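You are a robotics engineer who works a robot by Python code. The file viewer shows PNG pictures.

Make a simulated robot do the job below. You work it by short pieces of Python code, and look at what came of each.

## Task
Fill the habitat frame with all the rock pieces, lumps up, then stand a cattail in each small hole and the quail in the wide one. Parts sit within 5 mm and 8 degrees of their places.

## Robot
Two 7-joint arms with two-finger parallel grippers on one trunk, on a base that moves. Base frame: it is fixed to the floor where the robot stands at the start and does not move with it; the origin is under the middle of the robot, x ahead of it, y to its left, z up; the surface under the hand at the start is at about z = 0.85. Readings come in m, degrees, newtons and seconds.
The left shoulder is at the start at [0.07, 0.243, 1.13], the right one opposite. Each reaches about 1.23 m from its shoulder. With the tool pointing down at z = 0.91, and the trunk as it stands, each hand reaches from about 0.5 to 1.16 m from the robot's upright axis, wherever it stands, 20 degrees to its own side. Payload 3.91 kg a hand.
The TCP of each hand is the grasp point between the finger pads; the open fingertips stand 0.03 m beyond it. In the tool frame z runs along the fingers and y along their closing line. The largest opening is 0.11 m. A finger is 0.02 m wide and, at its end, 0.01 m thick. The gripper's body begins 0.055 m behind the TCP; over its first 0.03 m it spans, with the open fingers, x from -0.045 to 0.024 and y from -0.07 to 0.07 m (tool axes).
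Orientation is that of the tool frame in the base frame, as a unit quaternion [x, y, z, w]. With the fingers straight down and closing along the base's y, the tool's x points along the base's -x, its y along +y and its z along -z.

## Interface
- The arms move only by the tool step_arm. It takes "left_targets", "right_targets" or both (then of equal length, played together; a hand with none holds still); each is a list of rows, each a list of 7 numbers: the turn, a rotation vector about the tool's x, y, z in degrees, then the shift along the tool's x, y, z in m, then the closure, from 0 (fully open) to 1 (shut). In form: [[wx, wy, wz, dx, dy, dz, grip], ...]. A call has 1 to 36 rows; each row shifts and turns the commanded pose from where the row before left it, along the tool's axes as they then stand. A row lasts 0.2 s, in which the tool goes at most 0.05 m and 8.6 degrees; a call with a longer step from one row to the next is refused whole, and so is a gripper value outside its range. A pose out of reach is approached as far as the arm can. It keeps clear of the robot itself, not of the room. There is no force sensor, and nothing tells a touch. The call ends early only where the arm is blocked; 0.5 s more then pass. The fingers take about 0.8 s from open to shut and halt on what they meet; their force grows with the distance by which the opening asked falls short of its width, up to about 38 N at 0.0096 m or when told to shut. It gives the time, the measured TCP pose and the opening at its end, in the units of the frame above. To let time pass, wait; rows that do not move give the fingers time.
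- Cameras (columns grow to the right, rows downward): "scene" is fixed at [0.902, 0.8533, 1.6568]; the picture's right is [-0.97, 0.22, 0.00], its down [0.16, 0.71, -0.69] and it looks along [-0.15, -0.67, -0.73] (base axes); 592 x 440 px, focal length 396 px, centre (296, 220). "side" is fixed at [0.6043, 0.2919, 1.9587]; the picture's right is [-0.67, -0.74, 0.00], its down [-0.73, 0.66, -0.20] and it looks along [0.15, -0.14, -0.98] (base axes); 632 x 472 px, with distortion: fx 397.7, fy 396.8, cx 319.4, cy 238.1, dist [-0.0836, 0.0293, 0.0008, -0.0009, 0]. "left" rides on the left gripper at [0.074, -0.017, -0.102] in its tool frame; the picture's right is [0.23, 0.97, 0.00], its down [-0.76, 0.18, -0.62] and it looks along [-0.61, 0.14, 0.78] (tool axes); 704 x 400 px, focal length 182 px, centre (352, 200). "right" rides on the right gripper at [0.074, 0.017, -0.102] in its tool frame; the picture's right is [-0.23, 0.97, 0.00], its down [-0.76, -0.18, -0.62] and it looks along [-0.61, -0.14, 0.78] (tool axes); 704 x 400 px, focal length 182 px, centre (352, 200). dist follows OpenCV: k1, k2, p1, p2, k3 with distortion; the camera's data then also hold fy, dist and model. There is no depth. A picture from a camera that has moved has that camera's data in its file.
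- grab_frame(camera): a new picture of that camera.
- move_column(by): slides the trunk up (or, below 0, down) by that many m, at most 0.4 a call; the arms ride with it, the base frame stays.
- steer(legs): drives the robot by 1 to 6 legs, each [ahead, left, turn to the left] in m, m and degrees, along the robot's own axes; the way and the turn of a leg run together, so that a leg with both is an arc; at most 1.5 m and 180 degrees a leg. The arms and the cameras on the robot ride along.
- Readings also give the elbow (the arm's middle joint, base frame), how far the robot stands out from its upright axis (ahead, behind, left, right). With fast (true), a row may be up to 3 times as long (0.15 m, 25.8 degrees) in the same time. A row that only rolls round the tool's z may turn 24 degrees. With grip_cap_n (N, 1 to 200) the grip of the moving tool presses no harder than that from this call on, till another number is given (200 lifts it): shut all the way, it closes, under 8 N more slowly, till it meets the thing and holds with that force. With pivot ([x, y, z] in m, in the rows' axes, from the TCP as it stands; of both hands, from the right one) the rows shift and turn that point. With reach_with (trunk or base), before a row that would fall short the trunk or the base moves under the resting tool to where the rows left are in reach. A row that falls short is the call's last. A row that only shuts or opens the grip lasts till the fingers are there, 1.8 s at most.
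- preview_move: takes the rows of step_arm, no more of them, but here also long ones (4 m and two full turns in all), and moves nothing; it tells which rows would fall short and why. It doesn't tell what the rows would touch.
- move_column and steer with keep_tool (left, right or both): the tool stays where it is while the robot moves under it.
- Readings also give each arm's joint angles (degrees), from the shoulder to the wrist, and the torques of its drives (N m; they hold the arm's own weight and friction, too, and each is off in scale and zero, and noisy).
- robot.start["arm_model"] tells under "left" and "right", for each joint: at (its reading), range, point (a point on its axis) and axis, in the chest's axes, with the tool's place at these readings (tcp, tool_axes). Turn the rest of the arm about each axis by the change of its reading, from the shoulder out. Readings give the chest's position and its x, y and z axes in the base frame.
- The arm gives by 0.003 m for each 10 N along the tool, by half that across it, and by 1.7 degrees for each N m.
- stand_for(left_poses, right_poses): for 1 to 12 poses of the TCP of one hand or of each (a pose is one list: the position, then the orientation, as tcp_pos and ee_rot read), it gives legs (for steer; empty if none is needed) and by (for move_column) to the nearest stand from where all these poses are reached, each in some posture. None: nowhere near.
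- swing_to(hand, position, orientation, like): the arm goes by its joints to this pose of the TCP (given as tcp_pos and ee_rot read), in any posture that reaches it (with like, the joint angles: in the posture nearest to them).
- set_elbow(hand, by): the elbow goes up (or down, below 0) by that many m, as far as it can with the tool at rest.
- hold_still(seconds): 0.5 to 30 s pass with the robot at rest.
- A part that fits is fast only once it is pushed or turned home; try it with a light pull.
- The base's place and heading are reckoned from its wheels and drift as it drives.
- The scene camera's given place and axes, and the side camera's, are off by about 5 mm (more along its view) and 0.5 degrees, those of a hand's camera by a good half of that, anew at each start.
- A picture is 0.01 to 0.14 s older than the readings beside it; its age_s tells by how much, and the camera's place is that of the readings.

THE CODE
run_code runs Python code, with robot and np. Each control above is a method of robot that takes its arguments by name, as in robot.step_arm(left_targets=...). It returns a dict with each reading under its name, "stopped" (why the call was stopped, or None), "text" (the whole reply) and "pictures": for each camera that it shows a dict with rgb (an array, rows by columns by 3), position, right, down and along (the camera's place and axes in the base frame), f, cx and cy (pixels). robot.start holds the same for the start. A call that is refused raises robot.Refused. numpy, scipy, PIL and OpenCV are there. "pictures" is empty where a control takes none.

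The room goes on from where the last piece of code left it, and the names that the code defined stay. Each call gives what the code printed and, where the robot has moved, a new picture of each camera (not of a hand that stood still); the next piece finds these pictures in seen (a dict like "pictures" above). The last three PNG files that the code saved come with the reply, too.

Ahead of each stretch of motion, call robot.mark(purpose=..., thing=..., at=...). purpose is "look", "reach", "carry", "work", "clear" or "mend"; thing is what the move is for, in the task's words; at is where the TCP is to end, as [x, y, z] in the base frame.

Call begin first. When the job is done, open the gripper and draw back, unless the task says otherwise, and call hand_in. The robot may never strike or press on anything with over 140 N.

Request:
begin()

```text
The code runs in /workdir/runs/start0.
t: 0.0
left_tcp_pos: [0.6892, 0.4725, 1.2017]
left_ee_rot: [0.0, 1.0, 0.0, 0.0]
left_width: 0.1098
left_joint angles: [-21.2, 125.7, 27.9, 103.6, 122.4, -84.2, 27.3]
left_joint torques: [29.2, 27.91, 15.36, -8.17, -0.25, 0.06, -0.22]
left_elbow: [0.2208, 0.6719, 1.423]
right_tcp_pos: [0.6283, -0.1267, 1.2362]
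right_ee_rot: [0.0, 1.0, -0.001, -0.001]
right_width: 0.11
right_joint angles: [102.3, 40.8, -69.5, 113.2, -69.4, 111.7, -102.0]
right_joint torques: [43.02, -2.88, 15.28, -6.37, 0.22, -0.02, -0.07]
right_elbow: [0.4898, -0.5695, 1.2328]
trunk travel left (down, up): [-0.575, 0.365]
robot x, y, heading: [0.0002, 0.0041, -0.1]
stands out: [0.744, 0.27, 0.773, 0.658]
chest position: [0.0095, 0.0025, 1.1289]
chest axes: [[1.0, 0.0, -0.0083], [0.0, 1.0, -0.0016], [0.0083, 0.0016, 1.0]]
at 0 s; pictures: scene, right, left, side
```

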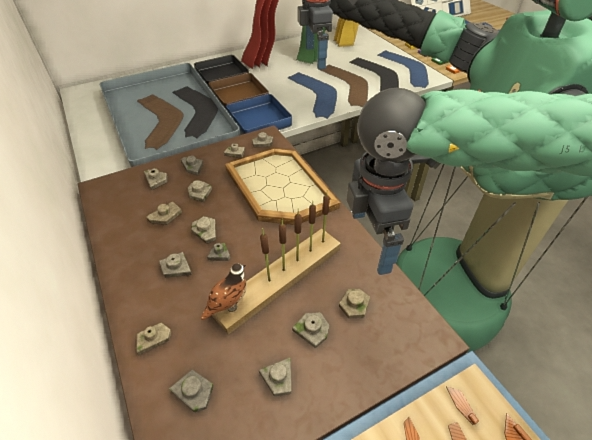

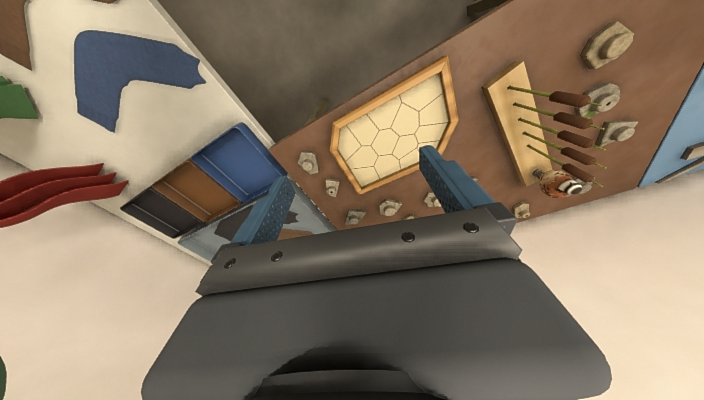

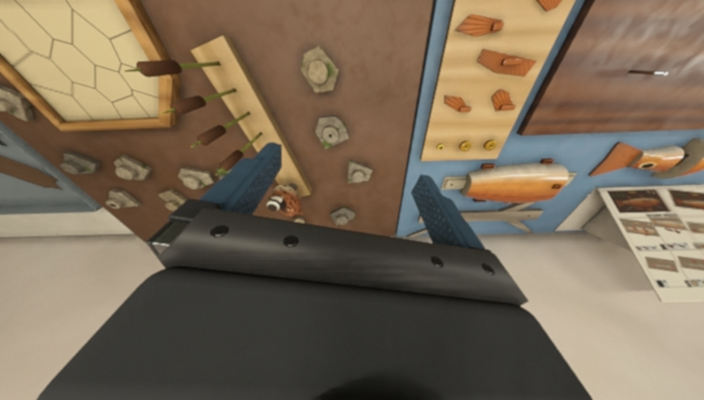

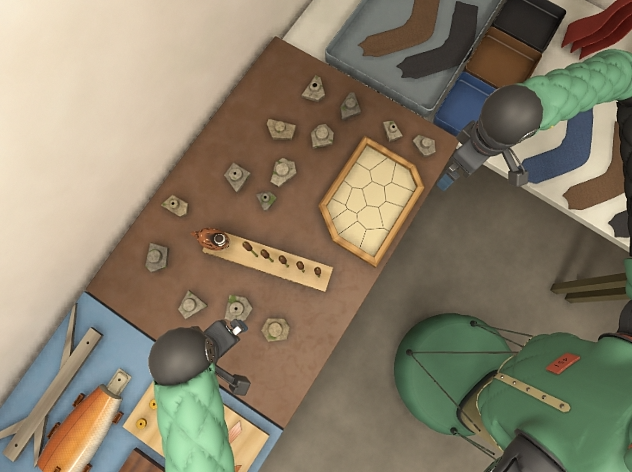

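```python
import cv2, os, json
from PIL import Image
S=robot.start
print(S.keys())
for k,p in S['pictures'].items():
    print(k,{a:(b if a!='rgb' else b.shape) for a,b in p.items()})
print(S['arm_model'])
def up(rgb,box,s,name):
    x0,y0,x1,y1=box
    im=cv2.resize(np.ascontiguousarray(rgb[y0:y1,x0:x1]),None,fx=s,fy=s,interpolation=cv2.INTER_CUBIC)
    Image.fromarray(im).save(name)
P0=S['pictures']
up(P0['side']['rgb'],(130,50,460,370),4,'a.png')
up(P0['scene']['rgb'],(110,110,400,430),4,'b.png')
up(P0['right']['rgb'],(280,10,660,240),4,'c.png')
print(os.getcwd())
```

```text
dict_keys(['stopped', 'text', 't', 'left_tcp_pos', 'left_ee_rot', 'left_width', 'left_joint angles', 'left_joint torques', 'left_elbow', 'right_tcp_pos', 'right_ee_rot', 'right_width', 'right_joint angles', 'right_joint torques', 'right_elbow', 'trunk travel left (down, up)', 'robot x, y, heading', 'stands out', 'chest position', 'chest axes', 'pictures', 'arm_model'])
scene {'position': array([0.902 , 0.8533, 1.6568]), 'right': array([-0.9748,  0.2229,  0.    ]), 'down': array([ 0.1618,  0.7077, -0.6877]), 'along': array([-0.1533, -0.6704, -0.726 ]), 'f': 395.7, 'cx': 296.0, 'cy': 220.0, 'age_s': 0.026, 'rgb': (440, 592, 3)}
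right {'position': array([ 0.5552, -0.1089,  1.3379]), 'right': array([ 0.2273,  0.9738, -0.0017]), 'down': array([ 0.7627, -0.177 ,  0.622 ]), 'along': array([ 0.6054, -0.1427, -0.783 ]), 'f': 181.6, 'cx': 352.0, 'cy': 200.0, 'age_s': 0.051, 'rgb': (400, 704, 3)}
left {'position': array([0.6158, 0.455 , 1.3037]), 'right': array([-2.276e-01,  9.737e-01,  5.000e-04]), 'down': array([0.7633, 0.1781, 0.6211]), 'along': array([ 0.6047,  0.1418, -0.7838]), 'f': 181.6, 'cx': 352.0, 'cy': 200.0, 'age_s': 0.039, 'rgb': (400, 704, 3)}
side {'position': array([0.6043, 0.2919, 1.9587]), 'right': array([-0.672 , -0.7405,  0.    ]), 'down': array([-0.7251,  0.658 , -0.2033]), 'along': array([ 0.1506, -0.1366, -0.9791]), 'f': 397.7, 'cx': 319.4, 'cy': 238.1, 'fy': 396.8, 'dist': array([-0.0836,  0.0293,  0.0008, -0.0009,  0.    ]), 'model': 'radial', 'age_s': 0.031, 'rgb': (472, 632, 3)}
{'left': {'at': [-21.21, 125.67, 27.9, 103.6, 122.35, -84.22, 27.33], 'range': [[-66.0, 170.0], [-23.0, 147.0], [-147.0, 147.0], [2.0, 144.0], [-164.0, 164.0], [-115.0, 115.0], [-172.0, 172.0]], 'point': [[0.0606, 0.154, 0.0015], [0.0606, 0.2406, 0.0016], [0.0941, 0.3723, 0.0903], [0.2079, 0.6693, 0.2989], [0.3652, 0.6234, 0.305], [0.6658, 0.4685, 0.2753], [0.6667, 0.4687, 0.2203]], 'axis': [[0.0, -1.0, -0.0016], [0.9352, 0.0006, -0.354], [-0.2064, -0.8114, -0.5467], [0.1835, 0.5167, -0.8362], [-0.8856, 0.4562, 0.0875], [-0.4587, -0.8886, -0.0098], [-0.0163, -0.0027, 0.9999]], 'slides': [False, False, False, False, False, False, False], 'tcp': [0.6689, 0.469, 0.0853], 'tool_axes': [[-0.9999, -0.0004, -0.0163], [-0.0005, 1.0, 0.0027], [0.0163, 0.0027, -0.9999]]}, 'right': {'at': [102.27, 40.82, -69.5, 113.22, -69.36, 111.65, -101.96], 'range': [[-66.0, 170.0], [-23.0, 147.0], [-147.0, 147.0], [2.0, 144.0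], [-164.0, 164.0], [-115.0, 115.0], [-172.0, 172.0]], 'point': [[0.0606, -0.1577, 0.001], [0.0606, -0.2444, 0.0008], [0.1803, -0.3505, 0.0278], [0.479, -0.5718, 0.1083], [0.5417, -0.4386, 0.1807], [0.6051, -0.1302, 0.3075], [0.606, -0.1301, 0.2525]], 'axis': [[0.0, -1.0, -0.0016], [0.2206, 0.0016, -0.9754], [0.7381, -0.654, 0.1659], [-0.43, -0.2665, 0.8626], [0.1869, 0.9085, 0.3738], [-0.9782, 0.2073, -0.0149], [0.0157, 0.002, -0.9999]], 'slides': [False, False, False, False, False, False, False], 'tcp': [0.6081, -0.1298, 0.1176], 'tool_axes': [[-0.9999, 0.0001, -0.0157], [0.0001, 1.0, 0.002], [0.0157, 0.002, -0.9999]]}}
/workdir/runs/start0
at 0 s; pictures: a.png, b.png, c.png
```

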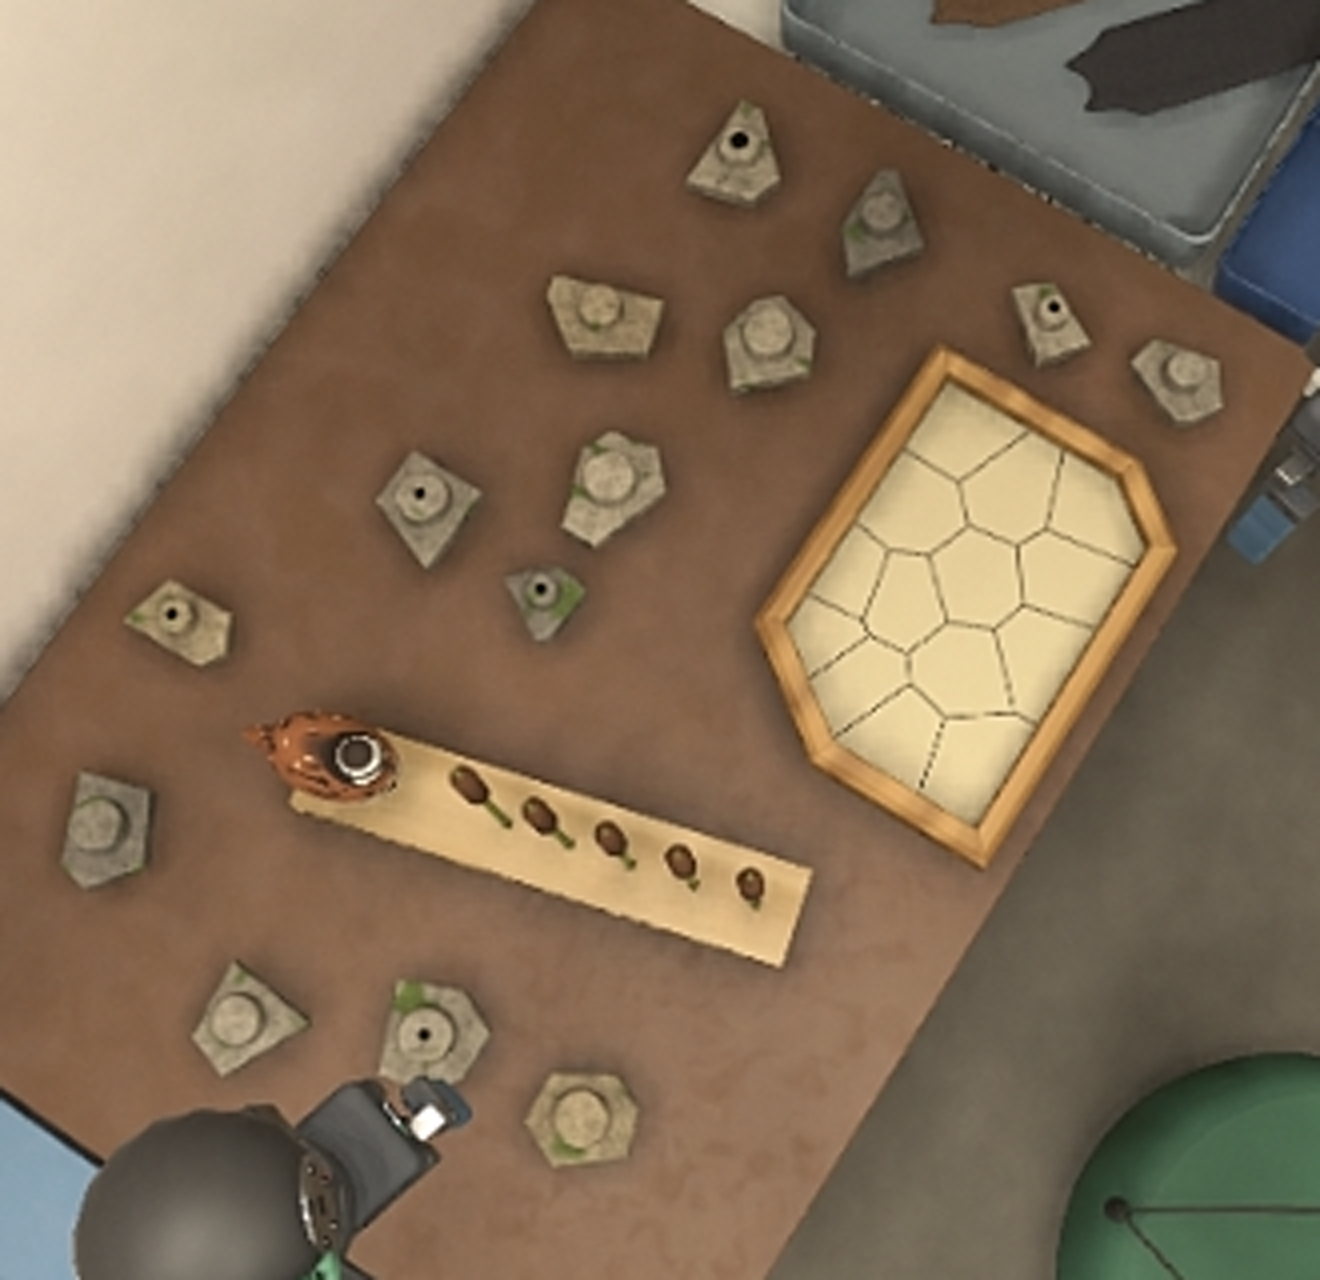

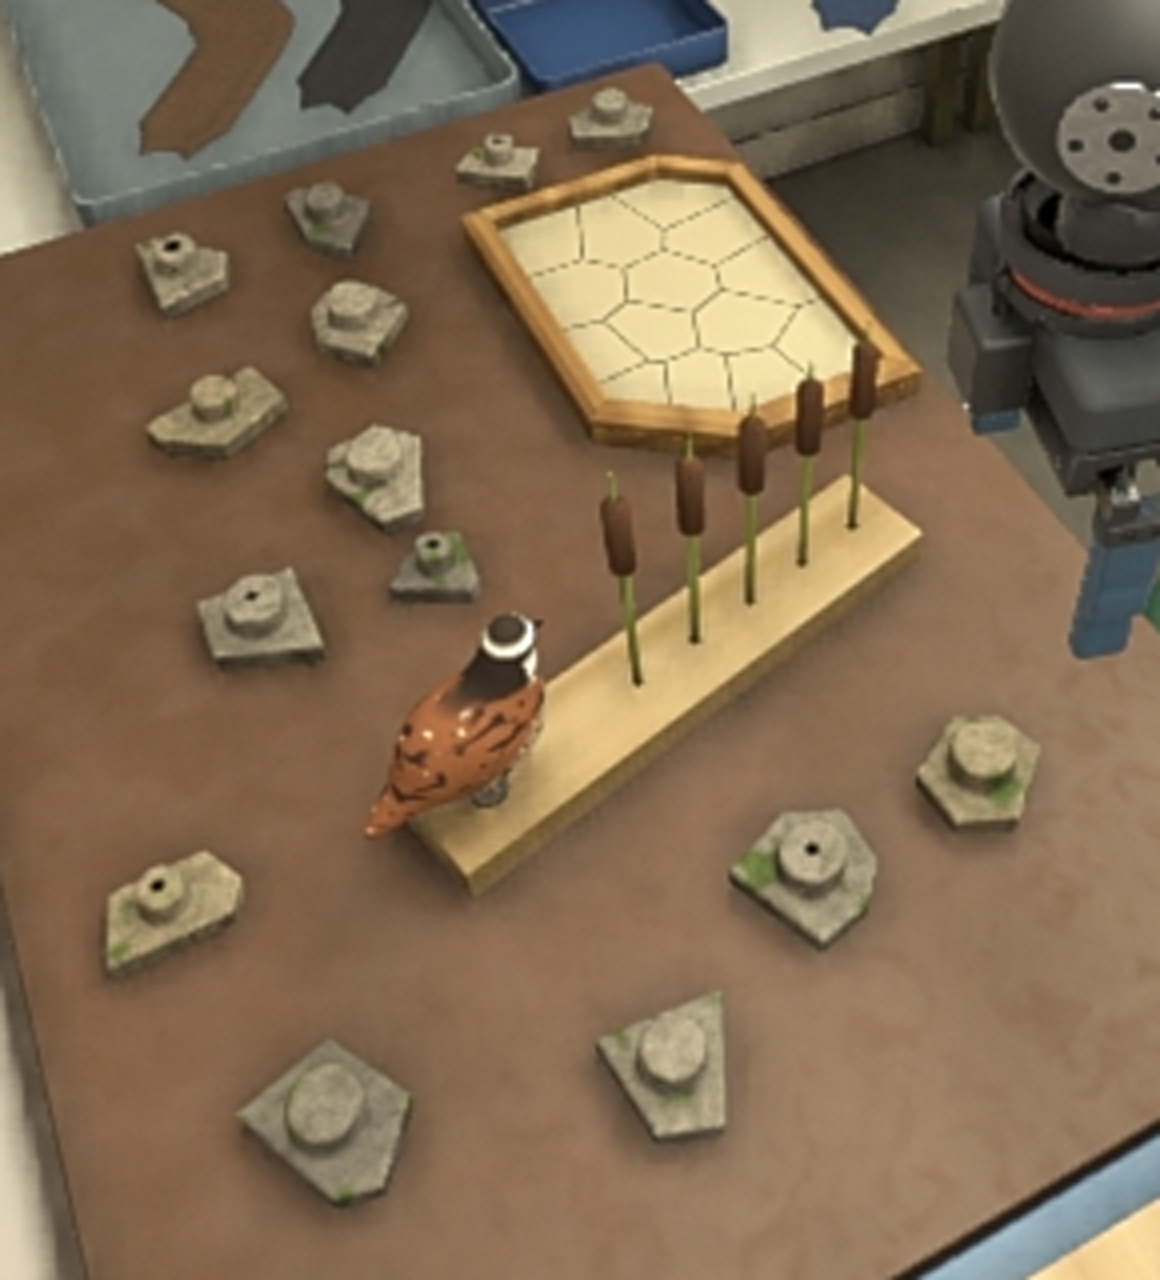

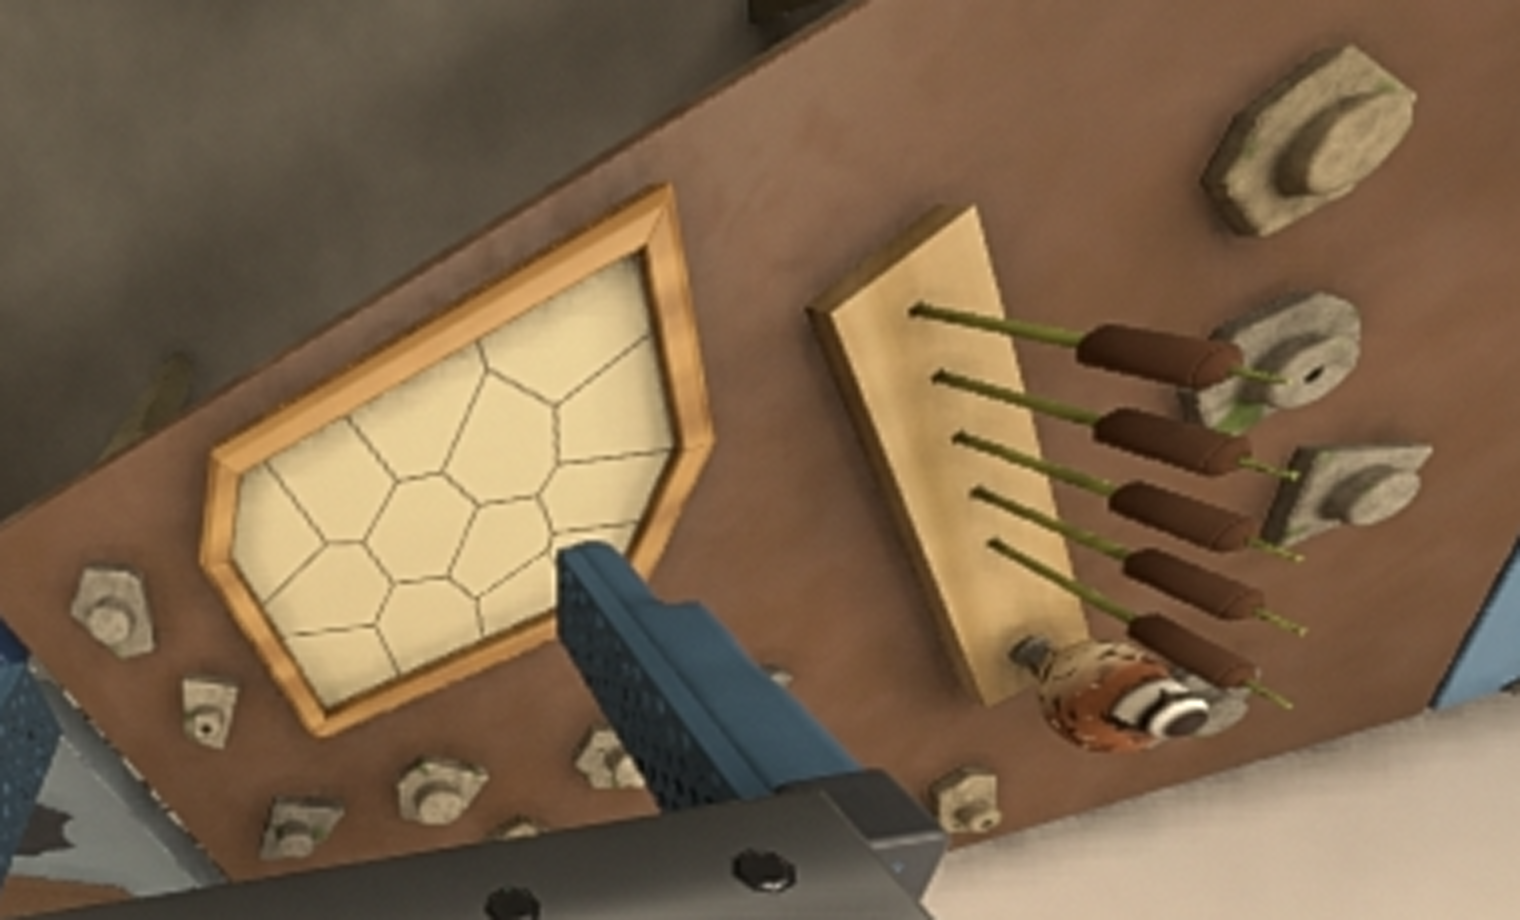

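```python
from scipy.spatial.transform import Rotation as Rot
from scipy.optimize import least_squares
import copy, pickle
def camR(c): 
    R=np.array([c['right'],c['down'],c['along']],float)
    U,_,Vt=np.linalg.svd(R); return U@Vt
def proj(c,X):
    X=np.asarray(X,float); sh=X.shape[:-1]
    Y=(X.reshape(-1,3)-c['position'])@camR(c).T
    x=Y[:,0]/Y[:,2]; y=Y[:,1]/Y[:,2]
    if 'dist' in c:
        k1,k2,p1,p2,k3=c['dist']; r2=x*x+y*y; d=1+k1*r2+k2*r2*r2+k3*r2**3
        x,y=x*d+2*p1*x*y+p2*(r2+2*x*x), y*d+p1*(r2+2*y*y)+2*p2*x*y
    return np.stack([c['f']*x+c['cx'],c.get('fy',c['f'])*y+c['cy']],-1).reshape(sh+(2,))
def ray(c,uv):
    uv=np.asarray(uv,float).reshape(-1,2)
    xd=(uv[:,0]-c['cx'])/c['f']; yd=(uv[:,1]-c['cy'])/c.get('fy',c['f'])
    x,y=xd.copy(),yd.copy()
    if 'dist' in c:
        k1,k2,p1,p2,k3=c['dist']
        for i in range(20):
            r2=x*x+y*y; d=1+k1*r2+k2*r2*r2+k3*r2**3
            x,y=(xd-2*p1*x*y-p2*(r2+2*x*x))/d,(yd-p1*(r2+2*y*y)-2*p2*x*y)/d
    return np.stack([x,y,np.ones_like(x)],-1)@camR(c)
def back(c,uv,z):
    d=ray(c,uv); t=(z-c['position'][2])/d[:,2]
    return c['position']+d*t[:,None]
def tri(cs,uvs):
    A=np.zeros((3,3));b=np.zeros(3)
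    for c,uv in zip(cs,uvs):
        d=ray(c,uv)[0]; d/=np.linalg.norm(d); M=np.eye(3)-np.outer(d,d); A+=M; b+=M@c['position']
    X=np.linalg.solve(A,b)
    return X,[np.round(proj(c,X)-uv,2) for c,uv in zip(cs,uvs)]
# ortho: image up = +x, image left = +y
def ortho(c,z,x0,x1,y0,y1,res,off=0.0,rgb=None):
    xs=np.arange(x1,x0,-res); ys=np.arange(y1,y0,-res)
    Y,X=np.meshgrid(ys,xs)
    uv=proj(c,np.stack([X,Y,np.full_like(X,z)],-1)).astype(np.float32)-off
    return cv2.remap(np.ascontiguousarray(c['rgb'] if rgb is None else rgb),uv[...,0],uv[...,1],cv2.INTER_CUBIC)
fr={k:[robot.grab_frame(camera=k)['pictures'][k] for i in range(6)] for k in ['side','scene','left','right']}
for k in fr:
    a=np.array([p['rgb'] for p in fr[k]],float); print(k,a.std(0).mean())
AV={k:dict(fr[k][0],rgb=np.clip(np.mean([p['rgb'] for p in fr[k]],0)+.5,0,255).astype(np.uint8)) for k in fr}
Image.fromarray(ortho(AV['side'],0.86,0.5,1.3,-0.35,0.65,0.0007)).save('a.png')
Image.fromarray(ortho(AV['scene'],0.86,0.5,1.3,-0.35,0.65,0.0007)).save('b.png')
```

```text
side 0.672965764540431
scene 0.7022644466797441
left 2.675899890471992
right 5.551883327451901
at 0 s; pictures: a.png, b.png
```

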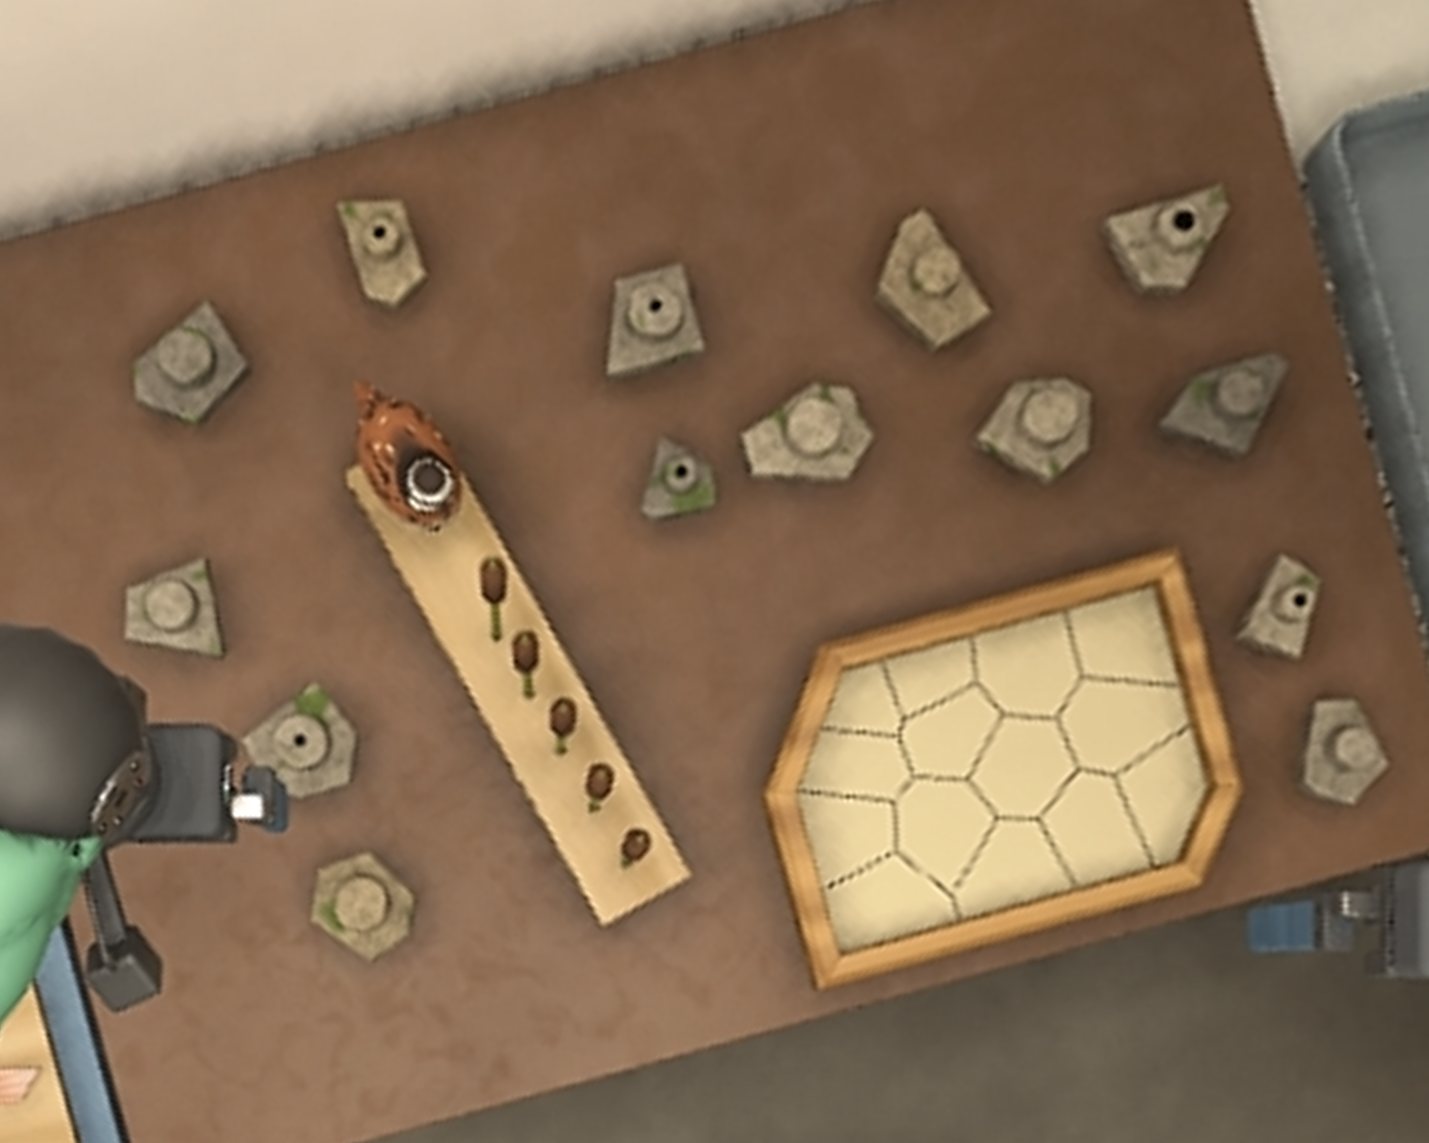

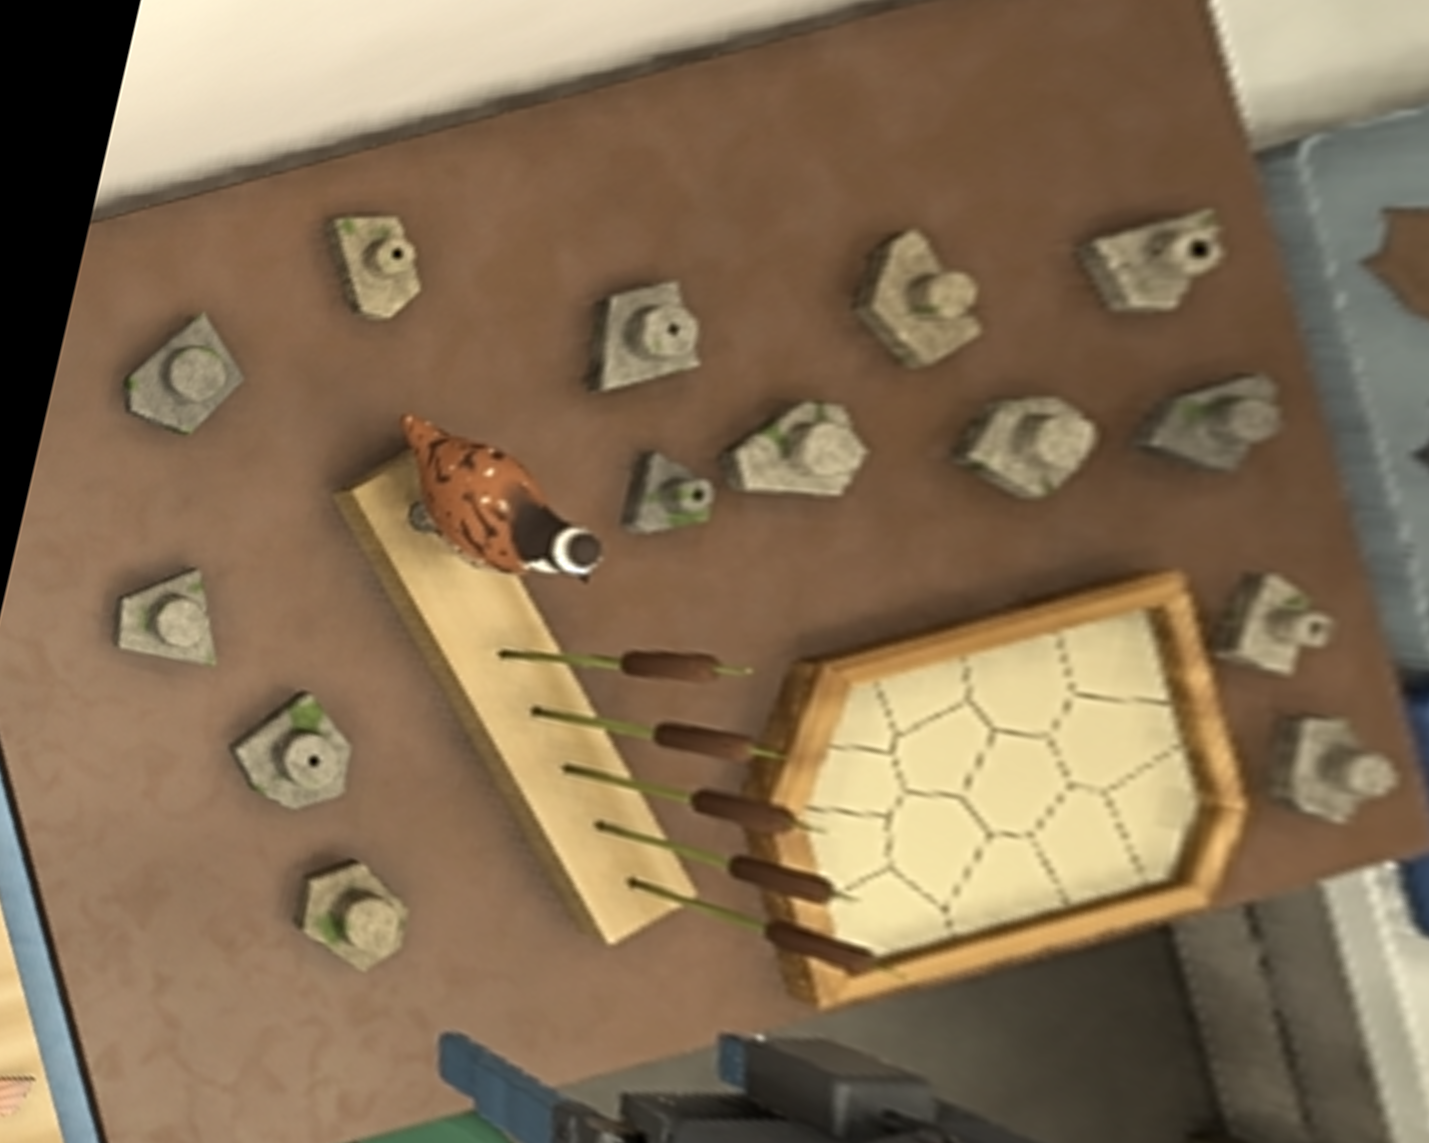

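```python
for k in ['left','right']:
    print([np.round(p['position'],4).tolist() for p in fr[k]])
box=(0.58,0.94,-0.24,0.13)
res=0.0003
for k,n in zip(['side','right','left'],'abc'):
    Image.fromarray(ortho(AV[k],0.853,*box,res)).save(n+'.png')
```

```text
[[0.6158, 0.455, 1.3037], [0.6158, 0.455, 1.3037], [0.6158, 0.455, 1.3037], [0.6158, 0.455, 1.3037], [0.6158, 0.455, 1.3037], [0.6158, 0.455, 1.3037]]
[[0.5552, -0.1089, 1.3379], [0.5552, -0.1089, 1.3379], [0.5552, -0.1089, 1.3379], [0.5552, -0.1089, 1.3379], [0.5552, -0.1089, 1.3379], [0.5552, -0.1089, 1.3379]]
at 0 s; pictures: a.png, b.png, c.png
```

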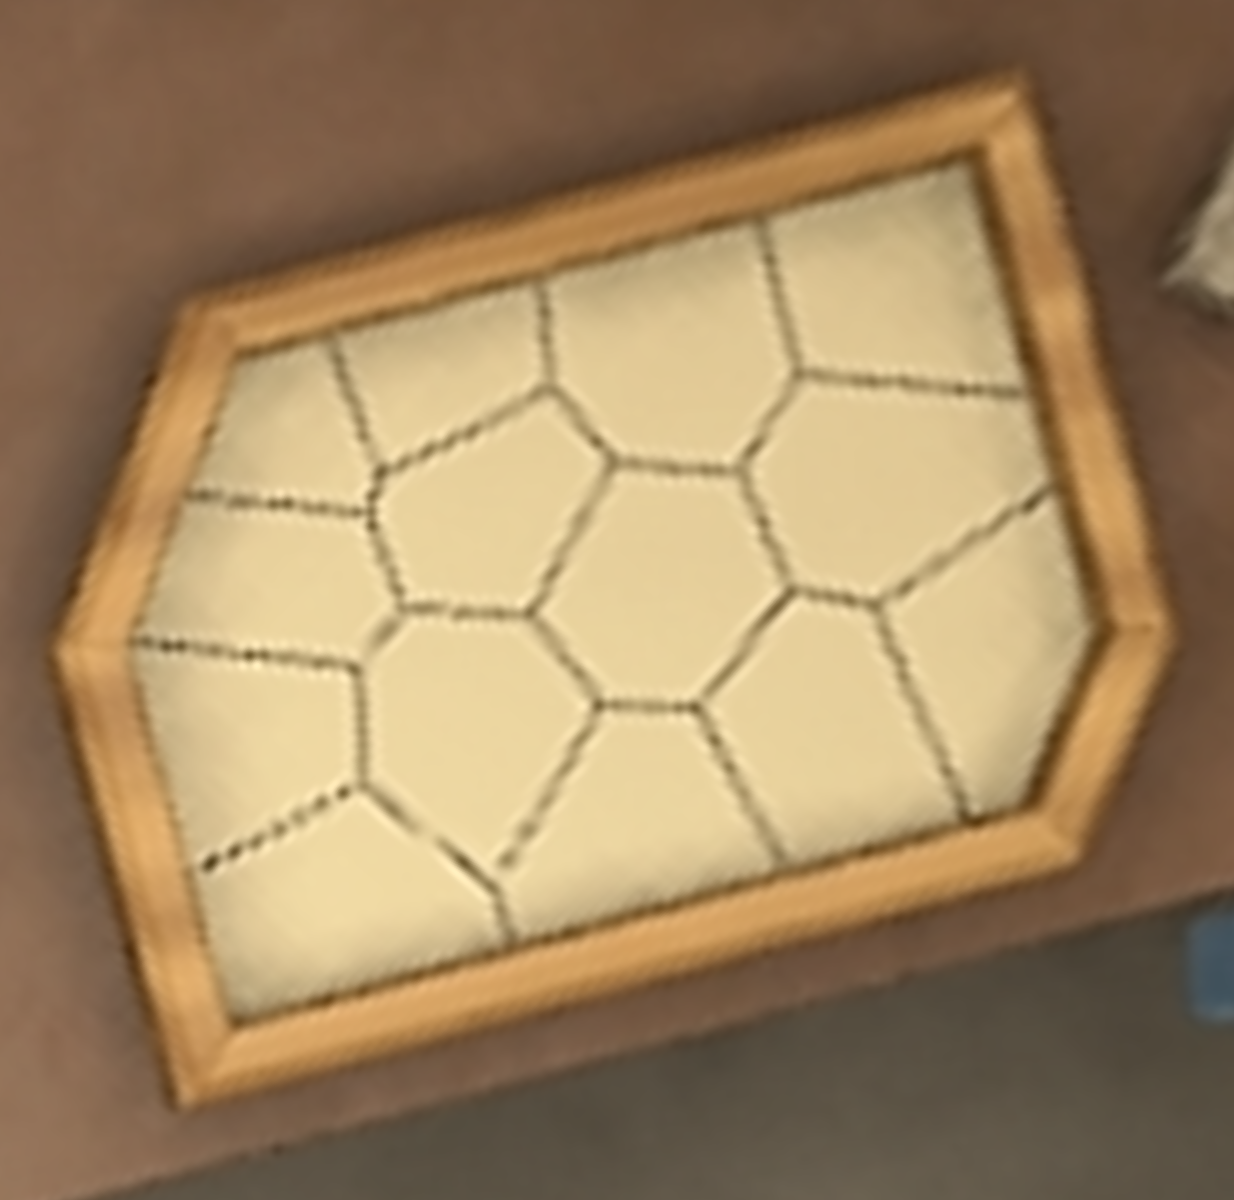

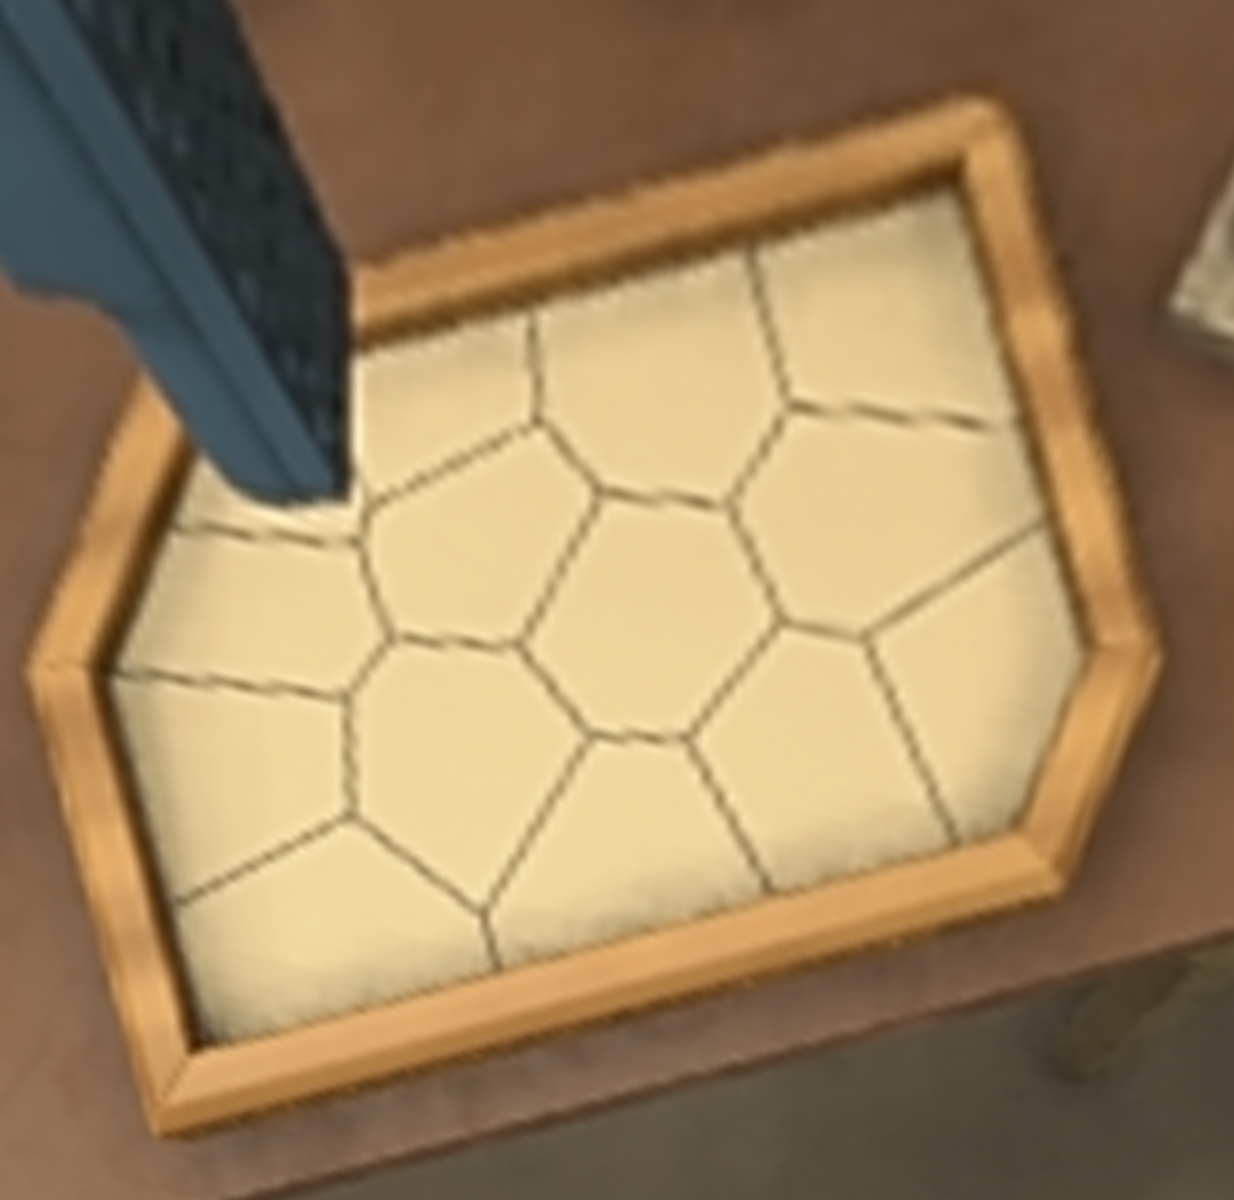

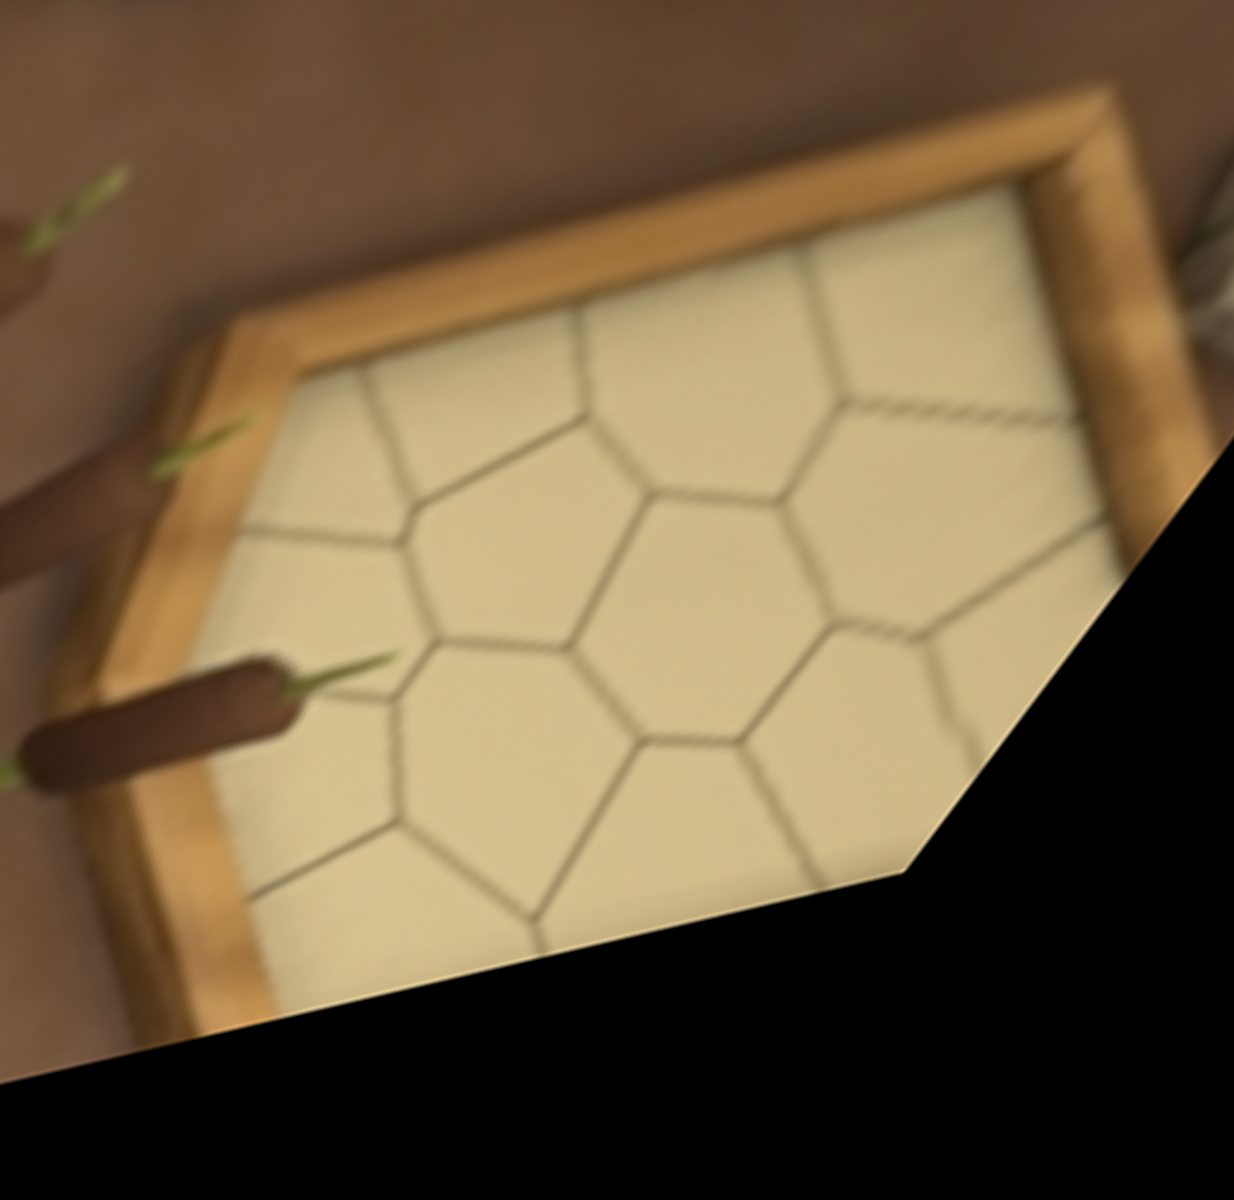

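```python
from scipy.ndimage import map_coordinates, gaussian_filter
Vpx=dict(A=(380,472),B=(370,513),C=(403,608),D=(357,666),E=(362,785),F=(497,885),G=(600,706),H=(532,612),I=(613,462),J=(548,387),K=(742,469),L=(800,374),M=(793,593),N=(880,604),O=(698,709),
 b1=(332,338),b2=(540,285),b3=(762,222),c1=(968,160),b4=(1025,394),b5=(1052,490),c2=(1098,628),c3=(1025,803),b6=(968,820),b7=(783,865),b8=(513,940),c4=(230,1020),b9=(190,872),b10=(135,641),b11=(188,495),c6=(238,355))
def o2w(p,box,res): return np.array([box[1]-p[1]*res, box[3]-p[0]*res])
V0={k:o2w(p,box,res) for k,p in Vpx.items()}
cells={1:'c6 b1 A B b11',2:'b1 b2 J A',3:'b2 b3 L K I J',4:'b3 c1 b4 L',5:'L b4 b5 N M K',6:'b5 c2 c3 b6 N',7:'M N b6 b7 O',8:'G O b7 b8 F',9:'E F b8 c4 b9',10:'D E b9 b10',11:'b11 B C D b10',12:'A J I H C B',13:'I K M O G H',14:'C H G F E D'}
cells={k:v.split() for k,v in cells.items()}
cnt={}
for c in cells.values():
    for a,b in zip(c,c[1:]+c[:1]): cnt[tuple(sorted((a,b)))]=cnt.get(tuple(sorted((a,b))),0)+1
lines=[e for e,n in cnt.items() if n==2]; print(len(lines))
Image.fromarray(ortho(AV['scene'],0.853,*box,res)).save('a.png')
up(AV['left']['rgb'],(0,0,400,240),4,'b.png')
up(AV['right']['rgb'],(280,10,660,240),4,'c.png')
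```

```text
28
at 0 s; pictures: a.png, b.png, c.png
```

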